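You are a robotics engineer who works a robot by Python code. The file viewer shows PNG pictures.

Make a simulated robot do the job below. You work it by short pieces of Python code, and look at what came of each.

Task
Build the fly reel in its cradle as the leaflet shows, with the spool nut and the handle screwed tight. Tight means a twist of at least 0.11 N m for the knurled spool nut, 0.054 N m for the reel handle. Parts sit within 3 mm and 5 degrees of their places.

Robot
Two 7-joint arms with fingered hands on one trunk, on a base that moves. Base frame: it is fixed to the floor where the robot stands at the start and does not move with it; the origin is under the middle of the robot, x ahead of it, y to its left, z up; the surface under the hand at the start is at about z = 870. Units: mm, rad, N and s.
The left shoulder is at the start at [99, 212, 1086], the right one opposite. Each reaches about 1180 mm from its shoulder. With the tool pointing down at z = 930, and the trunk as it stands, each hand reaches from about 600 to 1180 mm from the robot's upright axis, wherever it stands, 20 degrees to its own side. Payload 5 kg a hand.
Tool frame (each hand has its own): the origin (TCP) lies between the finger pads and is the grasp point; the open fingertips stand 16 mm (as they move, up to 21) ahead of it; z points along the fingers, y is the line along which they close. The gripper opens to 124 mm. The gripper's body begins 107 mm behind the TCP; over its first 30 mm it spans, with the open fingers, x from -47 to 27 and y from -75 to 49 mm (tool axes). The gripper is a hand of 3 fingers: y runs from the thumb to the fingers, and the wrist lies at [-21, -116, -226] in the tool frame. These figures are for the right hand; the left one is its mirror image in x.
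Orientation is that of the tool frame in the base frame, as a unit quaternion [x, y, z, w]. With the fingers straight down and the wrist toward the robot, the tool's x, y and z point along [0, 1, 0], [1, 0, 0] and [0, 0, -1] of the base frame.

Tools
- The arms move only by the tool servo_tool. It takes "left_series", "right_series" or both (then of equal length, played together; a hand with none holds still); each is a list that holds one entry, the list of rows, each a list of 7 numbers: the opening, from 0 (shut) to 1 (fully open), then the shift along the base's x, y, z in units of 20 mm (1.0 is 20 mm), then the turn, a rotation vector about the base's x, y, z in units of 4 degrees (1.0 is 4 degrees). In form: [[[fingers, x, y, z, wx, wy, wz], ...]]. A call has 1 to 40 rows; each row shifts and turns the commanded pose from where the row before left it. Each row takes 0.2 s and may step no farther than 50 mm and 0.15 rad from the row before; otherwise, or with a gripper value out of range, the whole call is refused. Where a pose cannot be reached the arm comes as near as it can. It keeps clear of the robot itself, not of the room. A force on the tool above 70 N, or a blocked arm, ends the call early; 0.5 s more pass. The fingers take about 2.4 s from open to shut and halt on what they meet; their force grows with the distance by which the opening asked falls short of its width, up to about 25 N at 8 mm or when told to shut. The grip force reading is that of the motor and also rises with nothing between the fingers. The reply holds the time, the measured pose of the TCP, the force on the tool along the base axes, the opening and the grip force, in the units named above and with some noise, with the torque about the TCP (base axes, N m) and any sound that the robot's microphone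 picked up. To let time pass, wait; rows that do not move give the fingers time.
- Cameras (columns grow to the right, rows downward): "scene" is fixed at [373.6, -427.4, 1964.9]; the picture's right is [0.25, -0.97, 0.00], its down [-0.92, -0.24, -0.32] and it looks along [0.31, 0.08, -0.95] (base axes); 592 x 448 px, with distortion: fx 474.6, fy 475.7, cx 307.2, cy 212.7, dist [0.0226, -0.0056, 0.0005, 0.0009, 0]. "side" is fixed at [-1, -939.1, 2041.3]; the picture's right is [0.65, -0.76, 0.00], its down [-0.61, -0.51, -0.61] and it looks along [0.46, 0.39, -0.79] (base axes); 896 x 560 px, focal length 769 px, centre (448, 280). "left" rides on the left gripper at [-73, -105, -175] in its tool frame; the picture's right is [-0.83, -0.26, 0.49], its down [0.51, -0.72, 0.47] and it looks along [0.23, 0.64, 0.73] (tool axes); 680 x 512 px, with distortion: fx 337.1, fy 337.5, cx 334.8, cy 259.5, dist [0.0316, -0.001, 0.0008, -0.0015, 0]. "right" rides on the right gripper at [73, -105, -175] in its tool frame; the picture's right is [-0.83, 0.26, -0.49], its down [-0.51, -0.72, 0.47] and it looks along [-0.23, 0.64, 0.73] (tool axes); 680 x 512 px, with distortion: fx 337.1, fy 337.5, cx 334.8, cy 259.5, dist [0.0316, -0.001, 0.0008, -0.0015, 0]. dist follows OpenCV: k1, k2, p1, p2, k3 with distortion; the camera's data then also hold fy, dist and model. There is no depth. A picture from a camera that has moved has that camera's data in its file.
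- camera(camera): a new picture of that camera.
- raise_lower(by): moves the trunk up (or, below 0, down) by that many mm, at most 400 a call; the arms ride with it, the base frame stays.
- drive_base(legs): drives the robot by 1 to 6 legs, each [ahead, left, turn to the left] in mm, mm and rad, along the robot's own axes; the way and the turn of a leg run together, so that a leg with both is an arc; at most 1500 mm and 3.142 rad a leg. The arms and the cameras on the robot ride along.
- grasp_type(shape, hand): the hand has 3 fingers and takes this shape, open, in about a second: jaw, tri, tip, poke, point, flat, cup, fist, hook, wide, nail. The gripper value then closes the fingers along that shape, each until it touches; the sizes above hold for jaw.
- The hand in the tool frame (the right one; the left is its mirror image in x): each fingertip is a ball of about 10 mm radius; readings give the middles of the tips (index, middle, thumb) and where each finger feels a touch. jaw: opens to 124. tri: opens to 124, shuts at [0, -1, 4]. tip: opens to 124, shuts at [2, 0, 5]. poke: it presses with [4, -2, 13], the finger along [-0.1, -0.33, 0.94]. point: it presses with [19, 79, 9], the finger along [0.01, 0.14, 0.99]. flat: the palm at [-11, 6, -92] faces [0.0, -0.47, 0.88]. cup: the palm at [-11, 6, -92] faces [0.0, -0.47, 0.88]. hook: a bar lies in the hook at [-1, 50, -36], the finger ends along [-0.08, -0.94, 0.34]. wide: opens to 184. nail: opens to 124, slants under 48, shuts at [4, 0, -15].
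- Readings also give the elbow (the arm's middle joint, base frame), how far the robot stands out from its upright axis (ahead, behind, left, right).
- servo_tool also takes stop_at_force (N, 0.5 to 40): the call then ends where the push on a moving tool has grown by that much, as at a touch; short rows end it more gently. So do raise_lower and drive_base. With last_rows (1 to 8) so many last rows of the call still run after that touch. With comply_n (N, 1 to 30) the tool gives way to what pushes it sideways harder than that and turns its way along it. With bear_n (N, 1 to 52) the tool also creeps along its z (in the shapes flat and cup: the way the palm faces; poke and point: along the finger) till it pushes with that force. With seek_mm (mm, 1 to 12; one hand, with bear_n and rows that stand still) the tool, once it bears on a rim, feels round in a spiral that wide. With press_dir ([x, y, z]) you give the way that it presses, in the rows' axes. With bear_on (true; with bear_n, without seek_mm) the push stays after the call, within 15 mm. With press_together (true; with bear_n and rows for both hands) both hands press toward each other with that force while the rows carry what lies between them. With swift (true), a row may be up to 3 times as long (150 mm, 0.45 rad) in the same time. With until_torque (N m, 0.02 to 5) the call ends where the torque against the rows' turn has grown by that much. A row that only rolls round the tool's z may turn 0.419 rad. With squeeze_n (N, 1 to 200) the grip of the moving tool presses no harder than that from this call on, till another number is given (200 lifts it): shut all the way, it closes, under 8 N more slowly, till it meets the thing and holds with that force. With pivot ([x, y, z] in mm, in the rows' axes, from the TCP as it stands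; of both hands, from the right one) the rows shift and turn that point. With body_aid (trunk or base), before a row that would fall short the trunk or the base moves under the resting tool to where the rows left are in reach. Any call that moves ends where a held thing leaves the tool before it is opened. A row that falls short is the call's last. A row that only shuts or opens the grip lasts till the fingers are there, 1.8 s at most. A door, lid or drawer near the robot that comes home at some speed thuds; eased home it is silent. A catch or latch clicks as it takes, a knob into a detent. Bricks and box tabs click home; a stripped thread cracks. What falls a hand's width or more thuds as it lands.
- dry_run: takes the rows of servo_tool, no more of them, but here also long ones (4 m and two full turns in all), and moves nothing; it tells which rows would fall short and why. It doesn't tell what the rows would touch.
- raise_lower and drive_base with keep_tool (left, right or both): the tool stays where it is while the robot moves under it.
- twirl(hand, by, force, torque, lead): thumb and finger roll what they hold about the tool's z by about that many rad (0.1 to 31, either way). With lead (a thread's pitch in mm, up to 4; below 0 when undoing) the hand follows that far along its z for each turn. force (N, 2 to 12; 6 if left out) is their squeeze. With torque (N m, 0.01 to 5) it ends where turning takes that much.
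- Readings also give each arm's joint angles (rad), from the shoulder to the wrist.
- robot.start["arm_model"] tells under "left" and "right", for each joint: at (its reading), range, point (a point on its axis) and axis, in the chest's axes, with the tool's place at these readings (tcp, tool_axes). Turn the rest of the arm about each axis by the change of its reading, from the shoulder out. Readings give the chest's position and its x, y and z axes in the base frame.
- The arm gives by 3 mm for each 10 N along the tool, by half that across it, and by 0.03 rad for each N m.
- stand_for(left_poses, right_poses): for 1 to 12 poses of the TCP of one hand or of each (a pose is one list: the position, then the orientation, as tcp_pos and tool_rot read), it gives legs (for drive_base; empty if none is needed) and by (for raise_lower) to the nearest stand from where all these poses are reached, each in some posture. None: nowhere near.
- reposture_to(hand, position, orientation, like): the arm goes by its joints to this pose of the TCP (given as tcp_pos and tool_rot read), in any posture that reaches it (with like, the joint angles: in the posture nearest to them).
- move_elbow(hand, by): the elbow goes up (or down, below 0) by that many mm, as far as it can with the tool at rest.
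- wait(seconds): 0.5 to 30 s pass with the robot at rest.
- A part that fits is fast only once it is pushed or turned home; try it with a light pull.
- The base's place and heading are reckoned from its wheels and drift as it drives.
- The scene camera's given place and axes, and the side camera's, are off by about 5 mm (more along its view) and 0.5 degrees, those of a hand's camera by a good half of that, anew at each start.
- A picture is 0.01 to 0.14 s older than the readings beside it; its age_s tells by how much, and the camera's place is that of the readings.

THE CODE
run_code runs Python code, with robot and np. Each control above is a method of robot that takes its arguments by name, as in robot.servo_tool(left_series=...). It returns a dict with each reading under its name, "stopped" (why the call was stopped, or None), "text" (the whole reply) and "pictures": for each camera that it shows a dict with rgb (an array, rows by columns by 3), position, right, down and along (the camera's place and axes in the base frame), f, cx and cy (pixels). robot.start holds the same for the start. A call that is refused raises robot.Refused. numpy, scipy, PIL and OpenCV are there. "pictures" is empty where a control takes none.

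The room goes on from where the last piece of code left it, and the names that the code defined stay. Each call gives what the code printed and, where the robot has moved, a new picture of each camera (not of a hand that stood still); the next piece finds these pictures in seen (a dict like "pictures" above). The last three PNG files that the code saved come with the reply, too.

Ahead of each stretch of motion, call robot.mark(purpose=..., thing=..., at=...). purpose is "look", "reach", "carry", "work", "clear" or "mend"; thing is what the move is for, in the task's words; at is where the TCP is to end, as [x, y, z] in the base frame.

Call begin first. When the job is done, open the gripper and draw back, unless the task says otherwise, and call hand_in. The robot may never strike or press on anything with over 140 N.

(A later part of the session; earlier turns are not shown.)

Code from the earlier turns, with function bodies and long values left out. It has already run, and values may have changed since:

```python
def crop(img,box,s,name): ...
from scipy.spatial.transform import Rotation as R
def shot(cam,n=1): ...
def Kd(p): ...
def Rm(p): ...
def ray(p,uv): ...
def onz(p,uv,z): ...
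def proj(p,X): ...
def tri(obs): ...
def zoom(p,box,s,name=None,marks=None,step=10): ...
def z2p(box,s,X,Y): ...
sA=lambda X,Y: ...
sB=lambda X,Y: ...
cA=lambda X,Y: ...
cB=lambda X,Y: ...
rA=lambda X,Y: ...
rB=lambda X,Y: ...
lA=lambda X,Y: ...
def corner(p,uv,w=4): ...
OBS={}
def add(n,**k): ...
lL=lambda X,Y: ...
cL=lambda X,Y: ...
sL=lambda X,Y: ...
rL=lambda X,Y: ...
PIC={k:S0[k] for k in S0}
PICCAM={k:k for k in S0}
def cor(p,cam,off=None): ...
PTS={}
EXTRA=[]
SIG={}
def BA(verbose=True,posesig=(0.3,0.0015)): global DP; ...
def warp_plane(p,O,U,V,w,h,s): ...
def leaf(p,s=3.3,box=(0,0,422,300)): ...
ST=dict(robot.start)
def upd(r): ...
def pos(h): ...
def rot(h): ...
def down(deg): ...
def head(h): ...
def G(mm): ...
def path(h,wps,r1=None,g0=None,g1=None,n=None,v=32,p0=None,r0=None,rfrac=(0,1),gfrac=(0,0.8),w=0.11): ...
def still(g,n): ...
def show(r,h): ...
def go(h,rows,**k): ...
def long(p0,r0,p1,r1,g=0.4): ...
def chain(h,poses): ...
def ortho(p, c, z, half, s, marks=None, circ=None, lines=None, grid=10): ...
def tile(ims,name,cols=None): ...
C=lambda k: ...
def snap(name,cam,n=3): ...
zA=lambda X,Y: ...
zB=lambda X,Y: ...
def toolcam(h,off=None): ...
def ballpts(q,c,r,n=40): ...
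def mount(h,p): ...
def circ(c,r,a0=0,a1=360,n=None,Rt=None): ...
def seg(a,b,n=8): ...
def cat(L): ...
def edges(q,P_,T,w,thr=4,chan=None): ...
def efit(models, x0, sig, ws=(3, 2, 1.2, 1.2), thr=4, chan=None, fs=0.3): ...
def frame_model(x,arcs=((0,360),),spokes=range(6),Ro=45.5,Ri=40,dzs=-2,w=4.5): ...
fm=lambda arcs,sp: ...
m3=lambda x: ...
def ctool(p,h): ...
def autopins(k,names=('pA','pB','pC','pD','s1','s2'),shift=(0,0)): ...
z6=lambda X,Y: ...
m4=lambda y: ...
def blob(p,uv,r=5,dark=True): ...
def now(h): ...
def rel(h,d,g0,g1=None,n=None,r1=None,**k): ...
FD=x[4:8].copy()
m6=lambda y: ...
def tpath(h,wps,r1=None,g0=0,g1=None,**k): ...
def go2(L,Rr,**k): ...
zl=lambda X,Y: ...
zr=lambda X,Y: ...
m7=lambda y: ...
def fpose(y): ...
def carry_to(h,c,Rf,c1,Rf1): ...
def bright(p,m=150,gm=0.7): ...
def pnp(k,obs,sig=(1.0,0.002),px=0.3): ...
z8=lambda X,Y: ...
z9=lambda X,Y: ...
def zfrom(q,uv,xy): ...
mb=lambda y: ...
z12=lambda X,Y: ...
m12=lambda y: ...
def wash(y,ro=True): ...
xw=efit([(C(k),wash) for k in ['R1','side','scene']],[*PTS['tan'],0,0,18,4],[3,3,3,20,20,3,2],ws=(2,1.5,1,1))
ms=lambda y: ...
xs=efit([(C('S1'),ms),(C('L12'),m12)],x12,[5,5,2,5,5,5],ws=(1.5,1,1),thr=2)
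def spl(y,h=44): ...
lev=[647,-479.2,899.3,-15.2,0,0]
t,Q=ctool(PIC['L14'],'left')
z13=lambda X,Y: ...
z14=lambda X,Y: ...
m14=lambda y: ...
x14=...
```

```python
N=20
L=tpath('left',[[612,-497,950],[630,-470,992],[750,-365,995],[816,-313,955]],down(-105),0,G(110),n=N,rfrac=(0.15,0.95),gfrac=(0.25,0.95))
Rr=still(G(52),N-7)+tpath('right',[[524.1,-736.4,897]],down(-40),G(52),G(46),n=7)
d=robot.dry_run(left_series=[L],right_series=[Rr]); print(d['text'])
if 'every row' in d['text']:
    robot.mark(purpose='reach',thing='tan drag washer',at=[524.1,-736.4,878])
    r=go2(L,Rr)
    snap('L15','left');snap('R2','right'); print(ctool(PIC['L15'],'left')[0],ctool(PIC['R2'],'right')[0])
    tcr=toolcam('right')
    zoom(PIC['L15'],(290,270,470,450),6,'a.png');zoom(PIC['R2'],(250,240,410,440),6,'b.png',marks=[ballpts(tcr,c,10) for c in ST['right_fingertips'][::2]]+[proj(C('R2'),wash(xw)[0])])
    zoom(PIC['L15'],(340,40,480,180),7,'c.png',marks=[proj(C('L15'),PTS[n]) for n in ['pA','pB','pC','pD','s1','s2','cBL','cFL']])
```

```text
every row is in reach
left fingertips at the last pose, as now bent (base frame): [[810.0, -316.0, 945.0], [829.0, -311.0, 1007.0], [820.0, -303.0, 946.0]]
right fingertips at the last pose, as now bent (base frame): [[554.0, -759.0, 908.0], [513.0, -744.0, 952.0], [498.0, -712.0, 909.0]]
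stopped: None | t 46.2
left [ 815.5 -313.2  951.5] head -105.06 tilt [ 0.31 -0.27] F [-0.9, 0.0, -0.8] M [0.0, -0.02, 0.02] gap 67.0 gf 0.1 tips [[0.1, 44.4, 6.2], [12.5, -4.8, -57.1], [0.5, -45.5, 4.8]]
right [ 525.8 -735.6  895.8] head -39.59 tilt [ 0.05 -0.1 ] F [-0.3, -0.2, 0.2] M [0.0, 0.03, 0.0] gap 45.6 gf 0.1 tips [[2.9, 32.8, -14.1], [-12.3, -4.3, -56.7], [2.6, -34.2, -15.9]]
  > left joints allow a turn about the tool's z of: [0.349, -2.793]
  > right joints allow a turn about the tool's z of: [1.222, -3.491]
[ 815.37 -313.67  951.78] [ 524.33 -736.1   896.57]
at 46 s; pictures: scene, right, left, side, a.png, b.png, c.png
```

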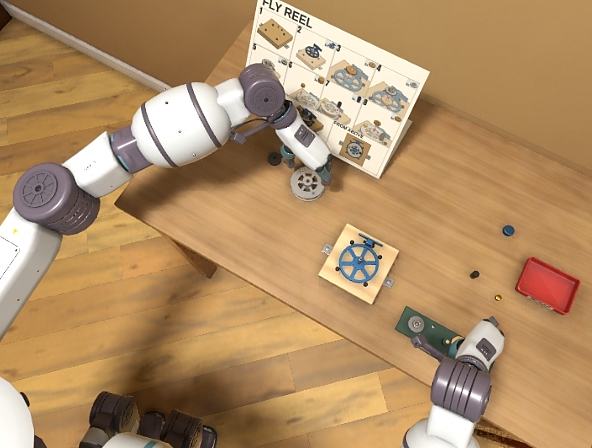

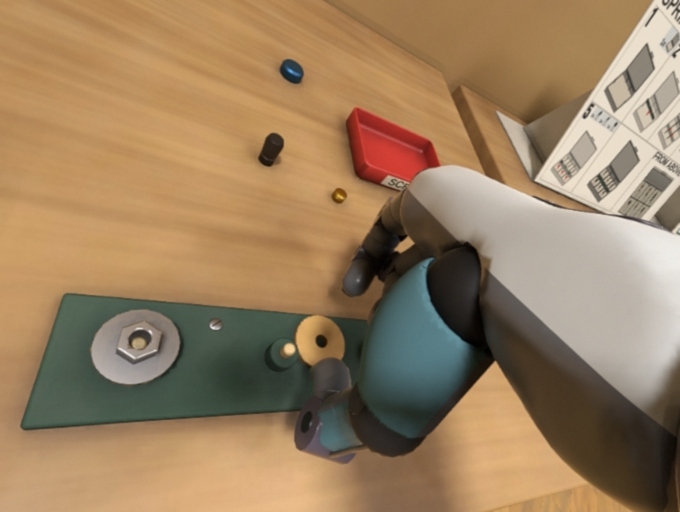

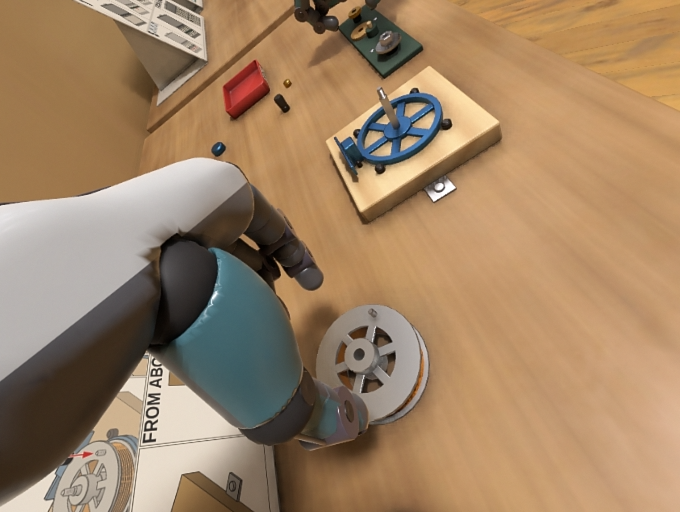

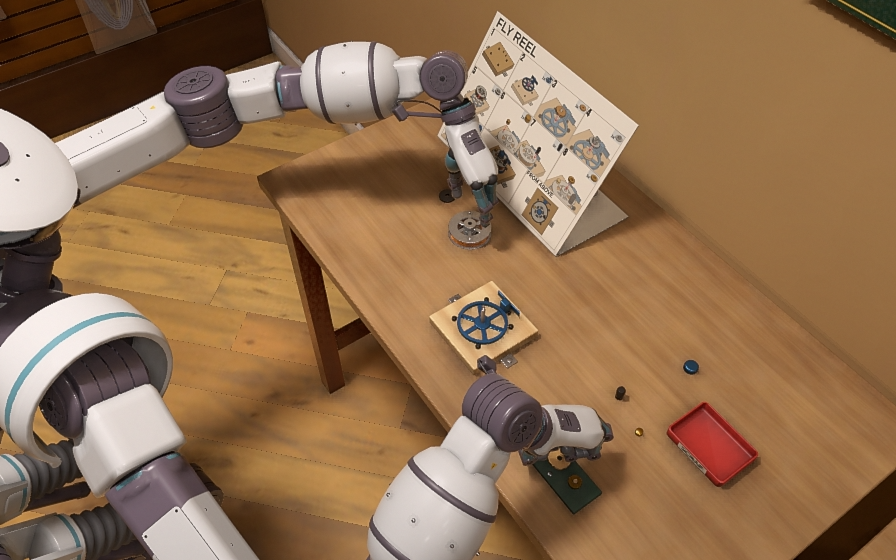

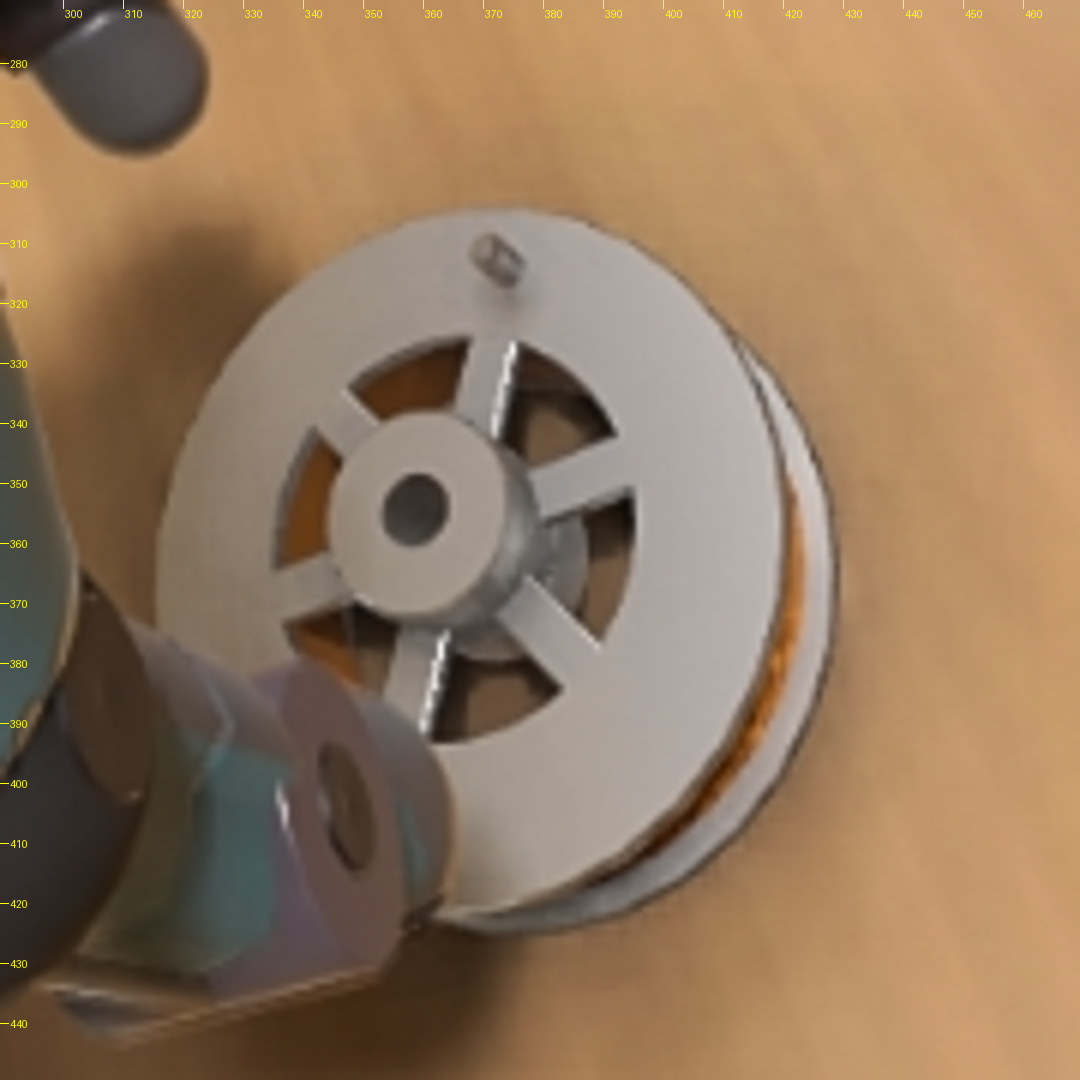

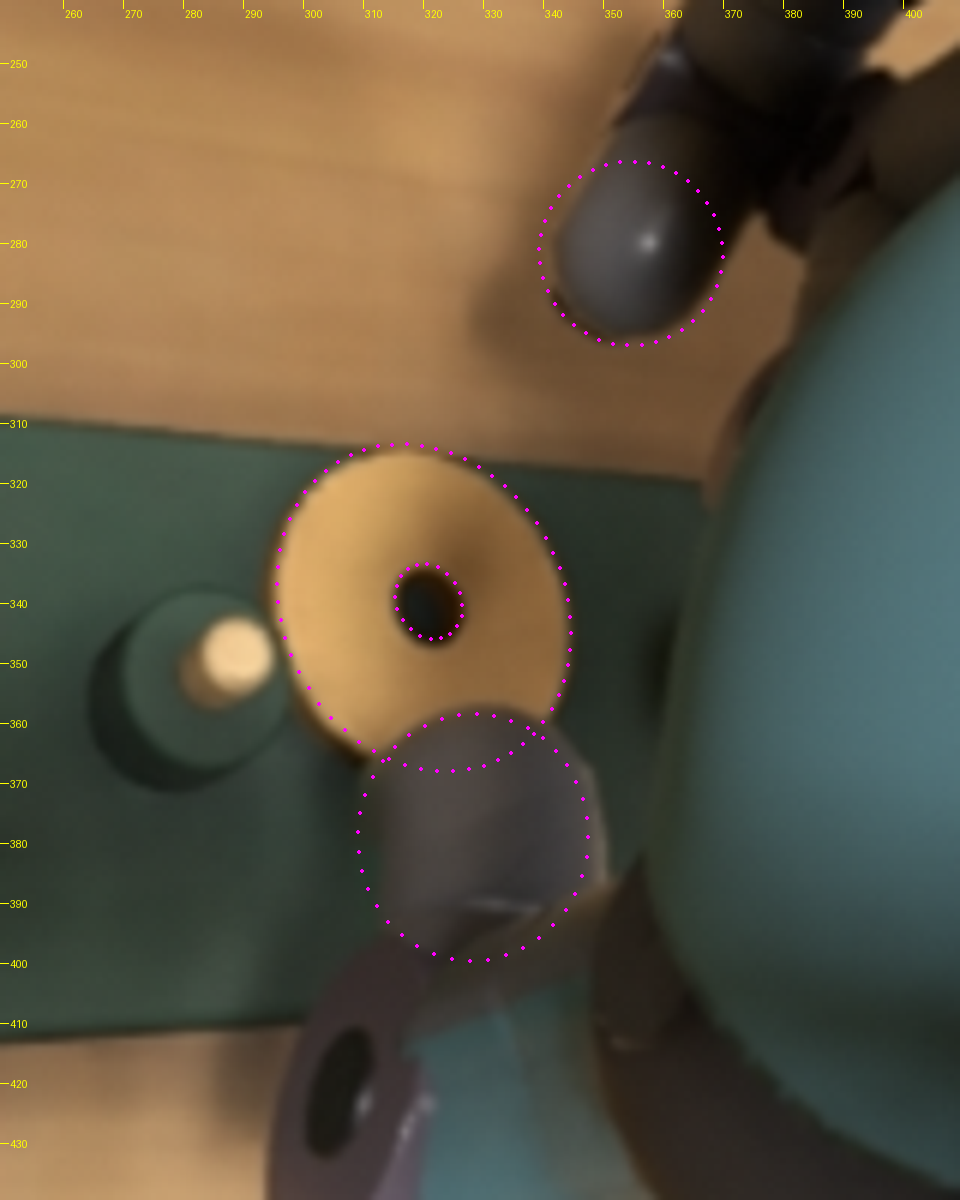

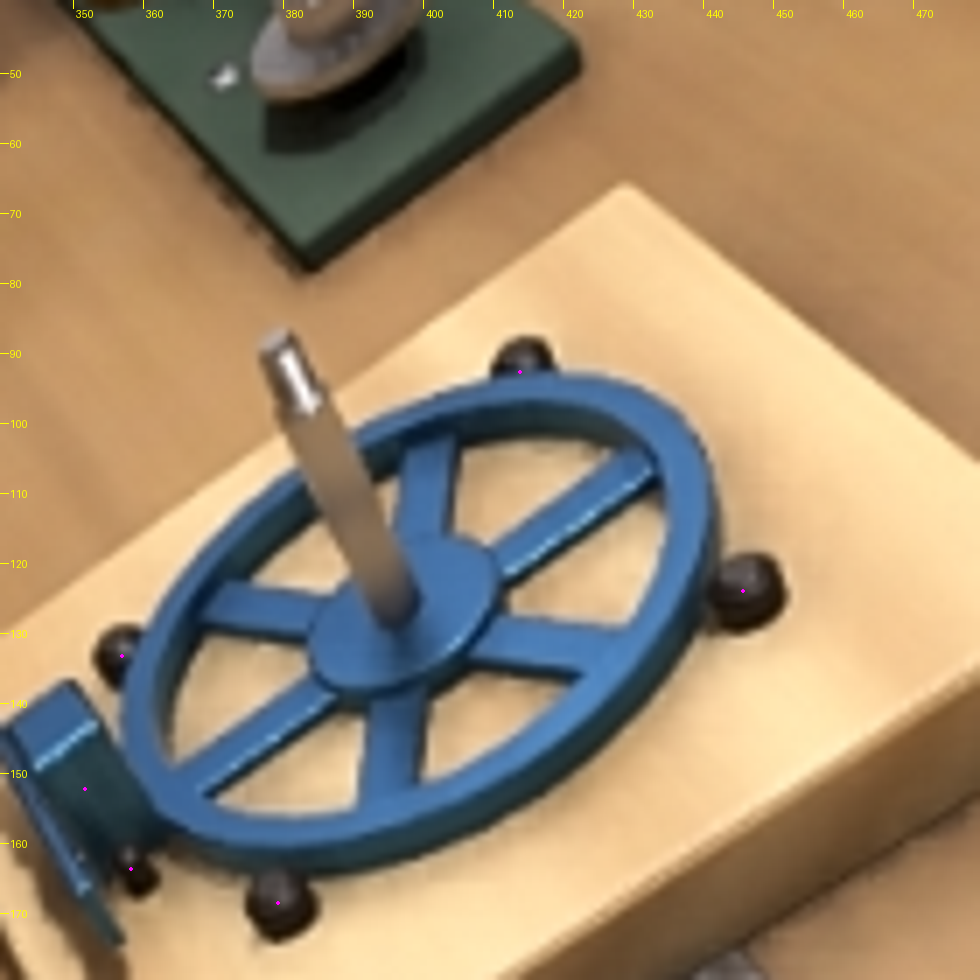

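```python
z15=lambda X,Y:z2p((340,40),7,X,Y); zR2=lambda X,Y:z2p((250,240),6,X,Y)
add('pC',L15=z15(746,592)); add('pA',L15=z15(282,905)); add('cFR',L15=z15(626,181)); add('cap',L15=blob(PIC['L15'],(218,149),10),R2=blob(PIC['R2'],(291,71),16))
add('cBL',L15=(363,212.5)); OBS['cBL']=OBS['cBL'][:-1]
add('wt',R2=(339,195.3),L15=(286.7,82.6)); add('tan',R2=zR2(428,609)); add('peg2',R2=zR2(238,653),L13=z2p((400,10),6,498,552)); add('scr1',R2=(215.6,325),L13=z2p((400,10),6,306,864)); add('scr2',L13=z2p((400,10),6,725,430))
add('nutpeg',L13=z2p((400,10),6,646,161)); add('clutch',L13=z2p((400,10),6,307,958))
add('hub',L15=z2p((290,270),6,415,510))
for n in ['gBL','gBR','gFL','gFR']: OBS.pop(n)
EXTRA[:]=[lambda X,o: np.array([X[a][2]-X['pA'][2] for a in['pB','pC','pD']]+[X[a][2]-X['cBL'][2] for a in['cBR','cFL','cFR']]+[X['scr1'][2]-X['scr2'][2],X['LTL'][2]-X['LTR'][2],X['LBL'][2]-X['LBR'][2]])/0.5]
for n in ['cFR','cFL','cBL','cBR']: SIG[n]=0.9
BA(verbose=['pA','pB','pC','pD','cBL','tan','peg2','cap','tabR','hub','scr1','scr2','clutch','nutpeg','wt'],posesig=(1.0,0.0015))
print({k:(v[:3].round(2),np.degrees(v[3:]).round(2)) for k,v in DP.items() if k in('R1','R2','L15')})
snap('S2','side',6); snap('C2','scene',6)
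m15=lambda y:frame_model(list(y[:6]),[(15,345)],[0,1,2,3,5],*FD) 
x15=efit([(C('L15'),m15),(C('S2'),m15),(C('C2'),m15)],lev,[5,5,2,5,5,5],ws=(1.5,1,1),thr=2)
print('spindle top',zfrom(C('L15'),z15(277,342),x15),proj(C('L15'),spl(x15,44)),z15(277,342))
xw=efit([(C(k),wash) for k in ['R1','side','scene']]+[(C('R2'),lambda y:cat([circ(y[:3],y[5],-150,110),circ(y[:3],y[6],n=20)]))],xw,[3,3,3,1,1,3,2],ws=(1.5,1,1))
tile([zoom(PIC['L15'],(340,70,470,180),7,marks=[proj(C('L15'),m15(x15)[0]),proj(C('L15'),spl(x15,44))]),zoom(PIC['S2'],(445,285,530,355),10,marks=[proj(C('S2'),spl(x15,44))])],'a.png')
def ctrue(k):
    h=PICCAM[k]; q=C(k); Rt=Rm(q).T@Rm(toolcam(h)); return q['position']-Rt@toolcam(h)['position'],R.from_matrix(Rt)
t,Q=ctrue('R2'); print(t,Q.inv().apply(xw[:3]-t))
```

```text
side rms 0.22 []
scene rms 0.26 [('spin', array([-0.4, -1.5]))]
right rms 0.19 []
L1 rms 0.2 []
L2 rms 0.18 []
L4 rms 0.05 []
L12 rms 0.49 [('cFL', array([-1. , -0.1])), ('cFR', array([ 0.4, -1.9]))]
L15 rms 0.25 []
L7 rms 0.38 []
L14 rms 0.16 []
L13 rms 0.29 [('scr1', array([ 1. , -0.1]))]
left rms 0.12 []
R1 rms 0.1 []
R2 rms 0.18 []
scene [ 1.4  -2.99 -8.31] [ 0.33 -0.08  0.12] +- [2.59 3.06 2.51] [0.15 0.13 0.09]
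side [-1.14 -1.52  5.81] [0.21 0.32 0.29] +- [2.69 2.72 2.8 ] [0.11 0.11 0.1 ]
left [ 5.   -0.78  2.71] [0.05 0.31 0.03] +- [1.36 1.26 1.78] [0.1  0.09 0.08]
right [ 0.55 -2.51  1.24] [ 0.04  0.18 -0.11] +- [1.34 1.38 1.88] [0.12 0.13 0.1 ]
pA [ 691.7  -452.94  895.25] [0.73 0.73 2.39]
pB [ 672.64 -523.63  895.31] [0.78 0.77 2.41]
pC [ 621.08 -433.85  895.16] [0.74 0.71 2.38]
pD [ 602.08 -504.36  895.25] [0.76 0.75 2.4 ]
cBL [ 736.18 -431.16  891.41] [1.17 1.16 2.45]
hub [ 815.75 -313.7   900.55] [0.78 0.76 2.54]
tan [ 525.73 -732.98  883.54] [0.94 1.04 2.44]
nutpeg [ 504.01 -776.16  896.1 ] [1.   1.12 2.44]
peg2 [ 523.95 -703.73  895.67] [0.92 0.98 2.43]
clutch [ 544.36 -631.74  902.24] [0.9  0.99 2.45]
cap [ 818.91 -810.79  875.59] [1.24 1.27 2.59]
wt [ 652.03 -806.24  875.62] [1.08 1.3  2.59]
scr1 [ 550.66 -672.03  878.57] [0.93 0.93 2.47]
scr2 [ 496.56 -735.67  878.57] [0.99 1.11 2.47]
tabR [ 625.44 -557.93  874.78] [1.04 0.91 2.69]
{'R1': (array([ 0.08, -0.1 , -0.33]), array([ 0.  ,  0.01, -0.  ])), 'L15': (array([-0.28, -0.26,  0.22]), array([0.  , 0.01, 0.02])), 'R2': (array([-0.12, -0.78, -0.32]), array([0.03, 0.01, 0.03]))}
fit [ 646.45 -479.14  899.39  -14.23    0.41   -0.37] +- [0.06 0.06 0.05 0.12 0.09 0.11] n 551 med|r| 0.19
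spindle top 944.8294751926212 [[396.14 125.83]
 [379.34  89.61]] [379.07  88.36]
fit [ 525.68 -733.08  883.34    0.33    0.51   17.89    4.13] +- [0.04 0.06 0.13 0.42 0.52 0.04 0.05] n 302 med|r| 0.10
[ 525.03 -735.91  897.15] [ 2.56 -1.32 13.82]
at 47 s; pictures: a.png
```

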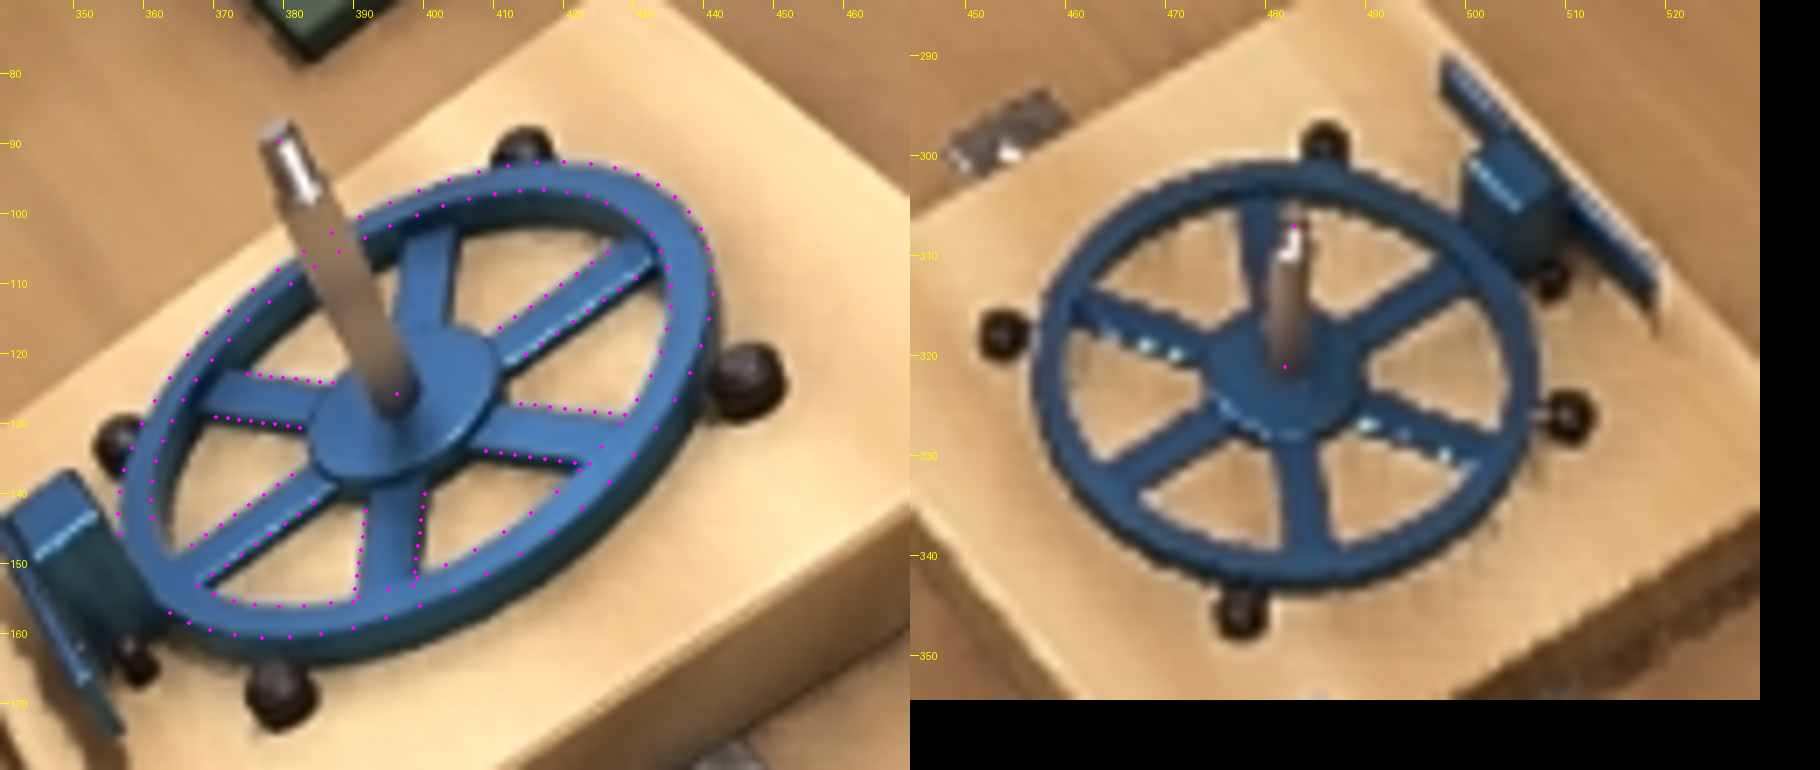

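```python
g=G(46)
rows=[[g,0,0,-5/20,0,0,0]]*3+[[g,0,0,-2/20,0,0,0]]*6
r=go('right',rows,stop_at_force=2.5)
snap('R3','right'); print(ctool(PIC['R3'],'right')[0])
L16=snap('L16','left')
tile([zoom(bright(PIC['R3']),(270,250,400,420),6,marks=[proj(C('R3'),wash(xw)[0])]),zoom(bright(L16),(280,0,400,70),8)],'a.png')
```

```text
stopped: stopped in row 9 (right hand): the force on the tool changed by as much as was asked; the commanded pose now lies on the row's line, as far along as the tool got | t 49.2
right [ 524.1 -736.3  871.8] head -39.59 tilt [0.1  0.05] F [-0.3, -1.0, 0.4] M [-0.02, -0.01, -0.02] gap 45.6 gf 0.0 tips [[2.9, 32.8, -14.1], [-12.3, -4.3, -56.7], [2.6, -34.2, -15.9]]
  > right_touch: [-, -, [-1.1, -28.6, -4.8]]
  > right joints allow a turn about the tool's z of: [1.222, -3.491]
  > stopped in row 9 (right hand): the force on the tool changed by as much as was asked; the commanded pose now lies on the row's line, as far along as the tool got
[ 525.95 -735.64  873.29]
at 49 s; pictures: scene, right, left, side, a.png
```

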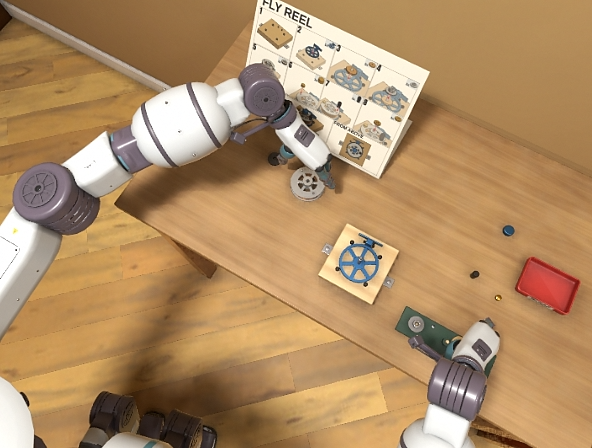

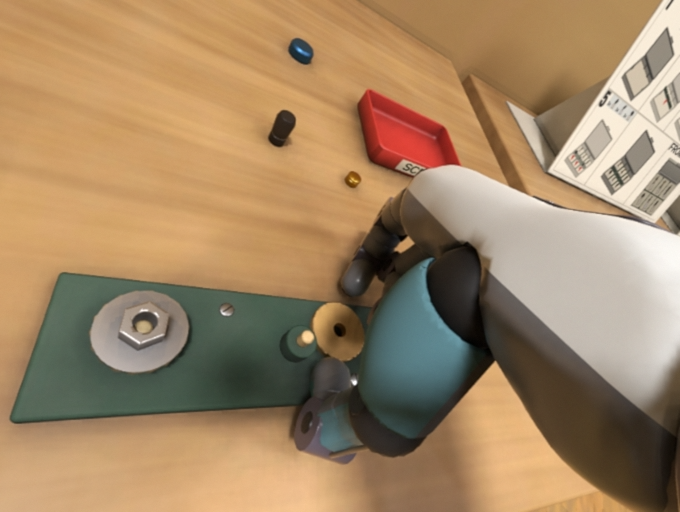

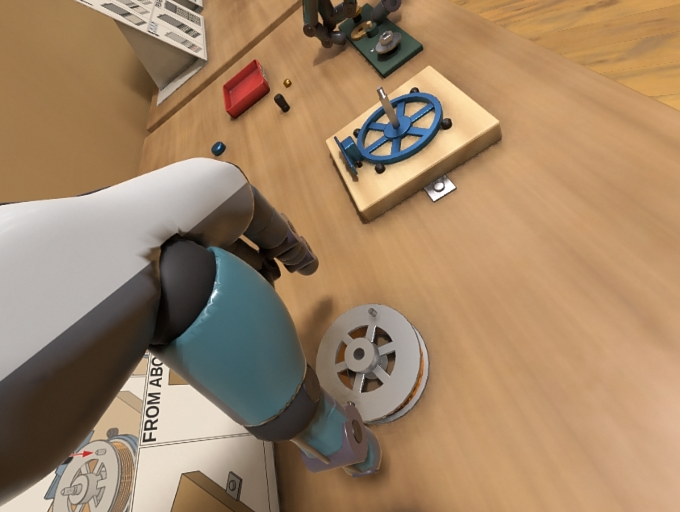

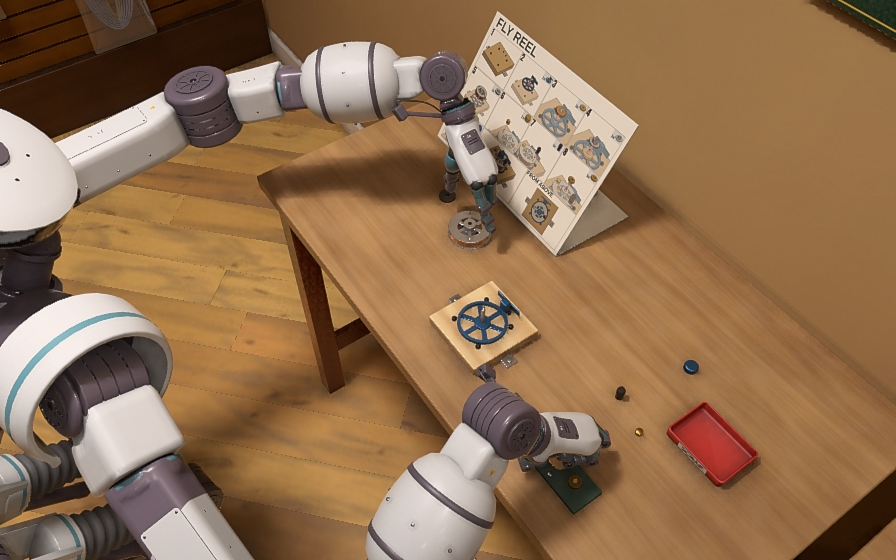

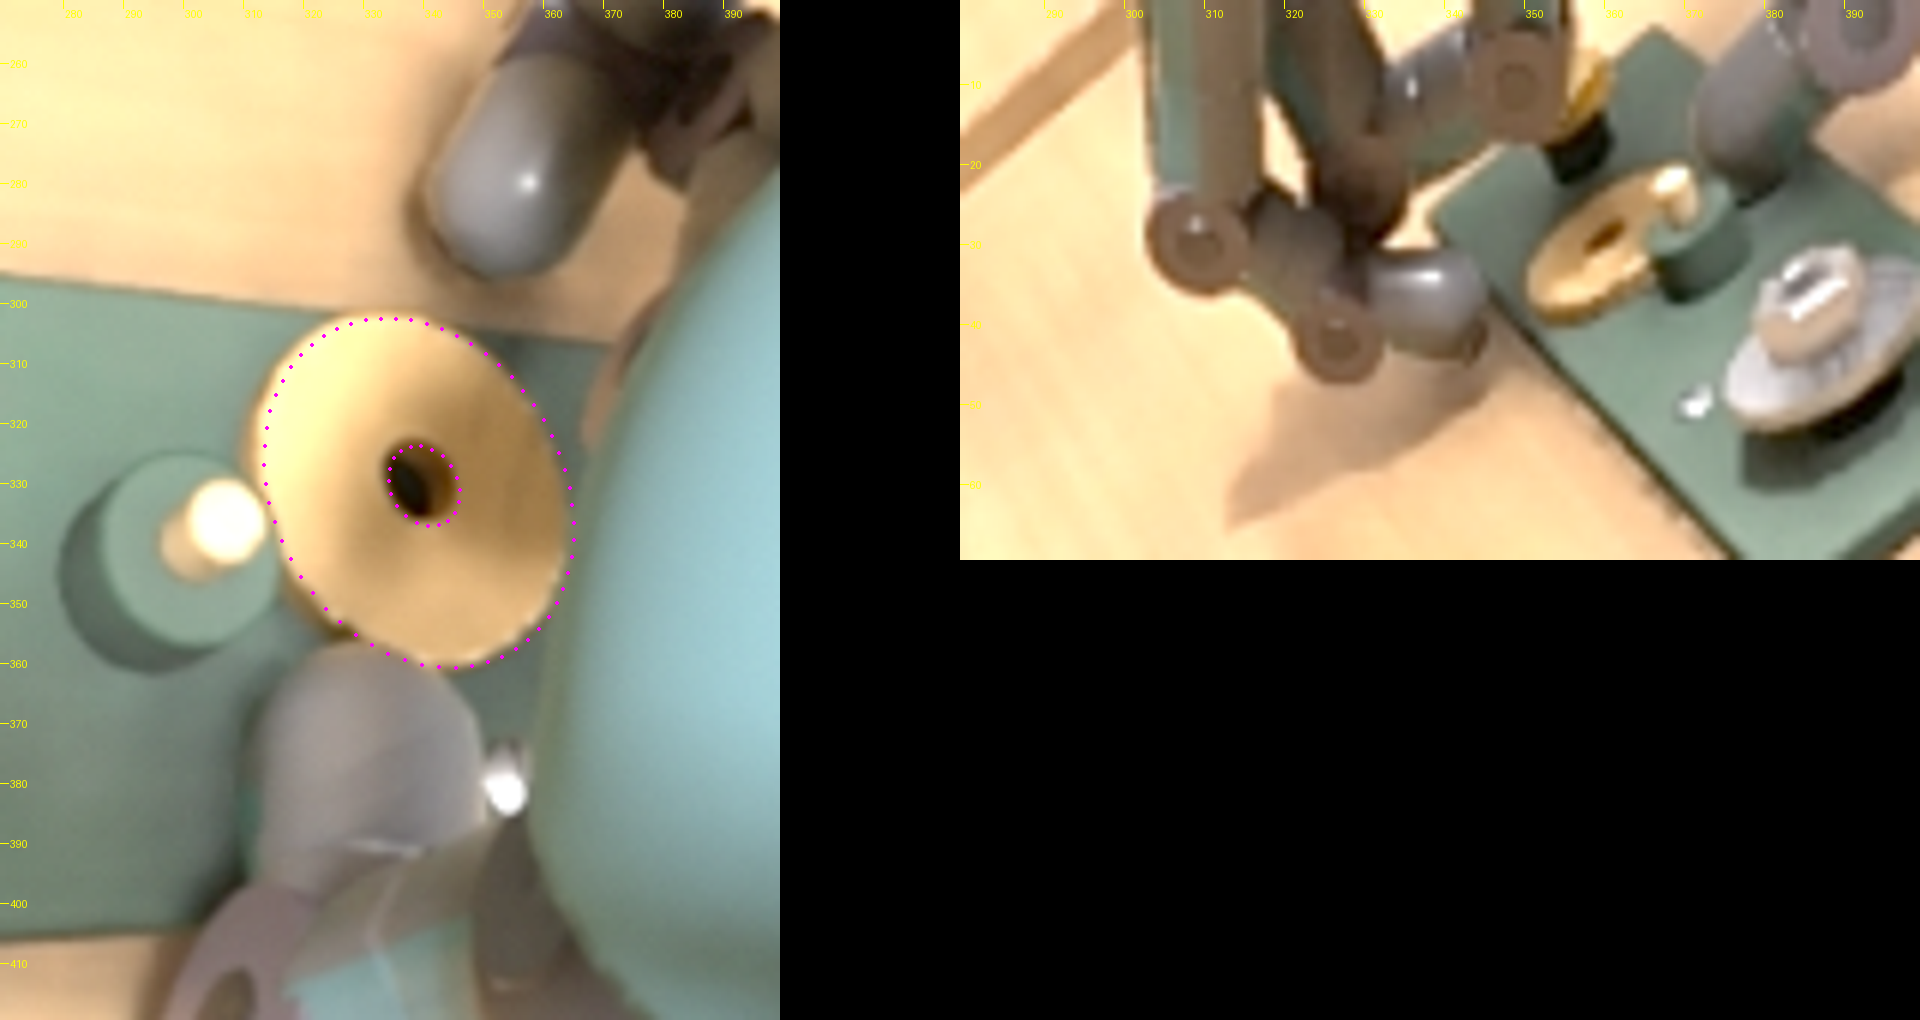

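```python
xt=rot('right').apply([1,0,0])
rows=[[g,0,0,0.6/20,*(-1.2*xt/4)]]+still(0,3)
r=go('right',rows,bear_n=2,squeeze_n=5)
snap('R4','right'); print(ctool(PIC['R4'],'right')[0])
L16=snap('L16','left')
tile([zoom(bright(PIC['R4']),(270,250,400,420),6,marks=[proj(C('R4'),wash(xw)[0])]),zoom(bright(L16),(280,0,400,70),8)],'a.png')
```

```text
stopped: None | t 51.4
right [ 523.9 -736.5  873. ] head -39.69 tilt [ 0.95 -0.95] F [-1.2, -0.5, 2.6] M [0.01, -0.02, -0.03] gap 27.8 gf 5.2 tips [[5.6, 23.5, -14.7], [-13.4, -4.2, -67.0], [3.1, -25.6, -15.7]]
  > left_mean force: [-0.02, -0.23, -0.09]
  > right_mean force: [-0.34, 0.3, 2.69]
  > right_touch: [[3.2, 16.3, -7.8], -, [4.0, -18.6, -8.9]]
  > right joints allow a turn about the tool's z of: [1.222, -3.491]
[ 523.27 -735.89  874.46]
at 51 s; pictures: scene, right, side, a.png
```

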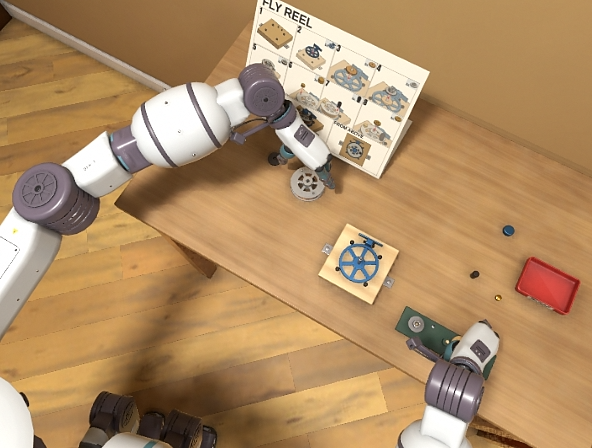

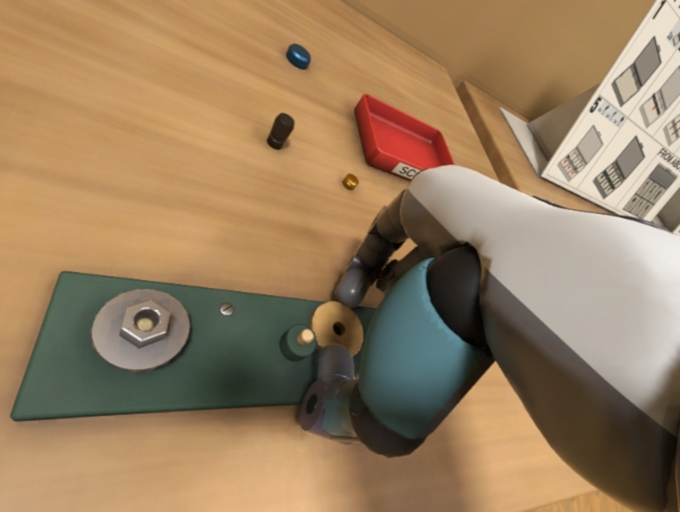

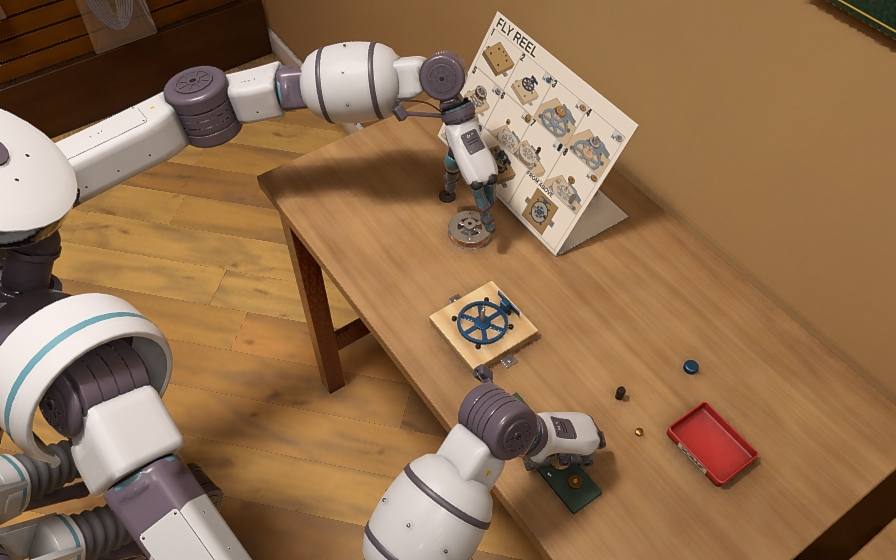

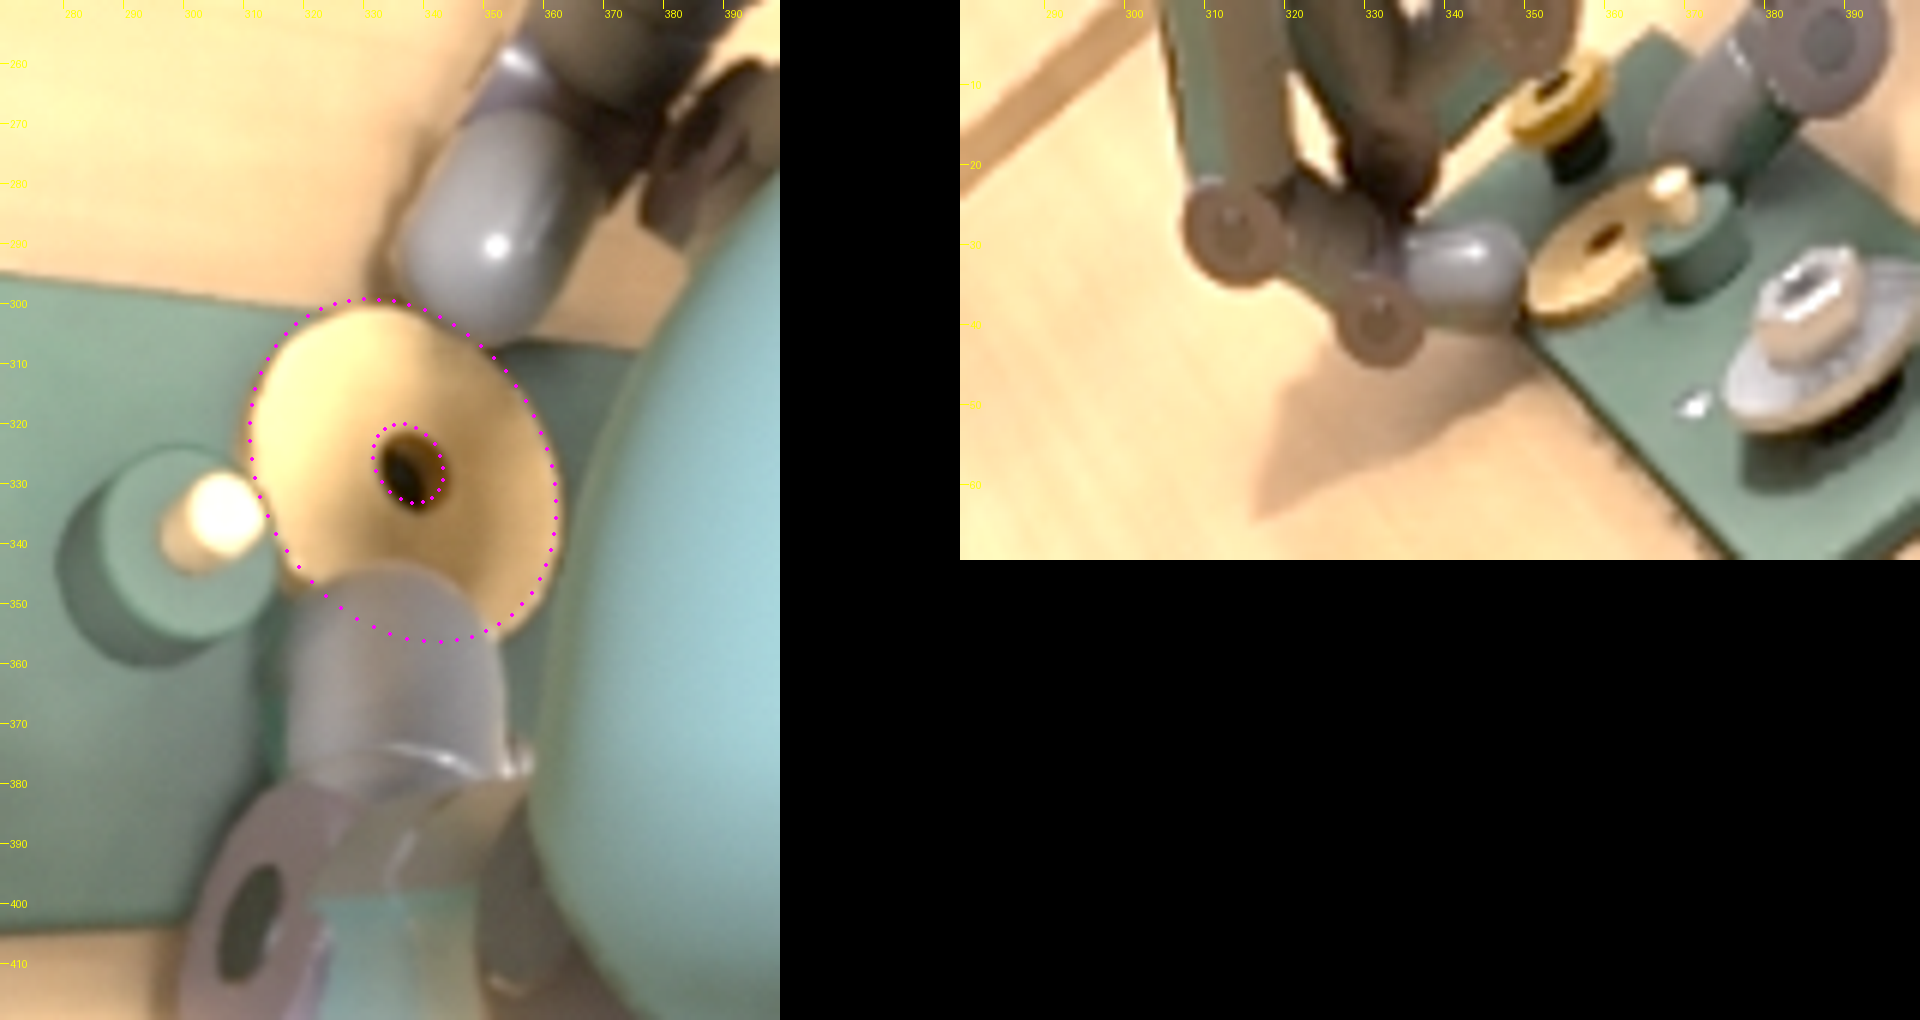

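```python
robot.mark(purpose='carry',thing='tan drag washer',at=[644,-482,905])
r=go('right',[[0,0,0,d/20,0,0,0] for d in (4,6,8,8,8)])
snap('R5','right'); print(ctool(PIC['R5'],'right')[0])
L16=snap('L16','left')
tile([zoom(bright(PIC['R5']),(270,250,400,420),6),zoom(bright(L16),(280,0,400,70),8)],'a.png')
```

```text
stopped: None | t 52.7
right [ 525.5 -736.8  907. ] head -39.69 tilt [ 0.95 -0.95] F [-0.3, 0.6, 0.4] M [0.01, -0.02, 0.0] gap 28.2 gf 3.4 tips [[4.2, 23.5, -14.0], [-13.0, -3.5, -65.4], [2.7, -25.9, -16.8]]
  > right_touch: [[2.0, 16.9, -5.7], -, [4.8, -19.2, -7.2]]
  > right joints allow a turn about the tool's z of: [1.047, -3.491]
[ 524.26 -735.66  907.98]
at 53 s; pictures: scene, right, side, a.png
```

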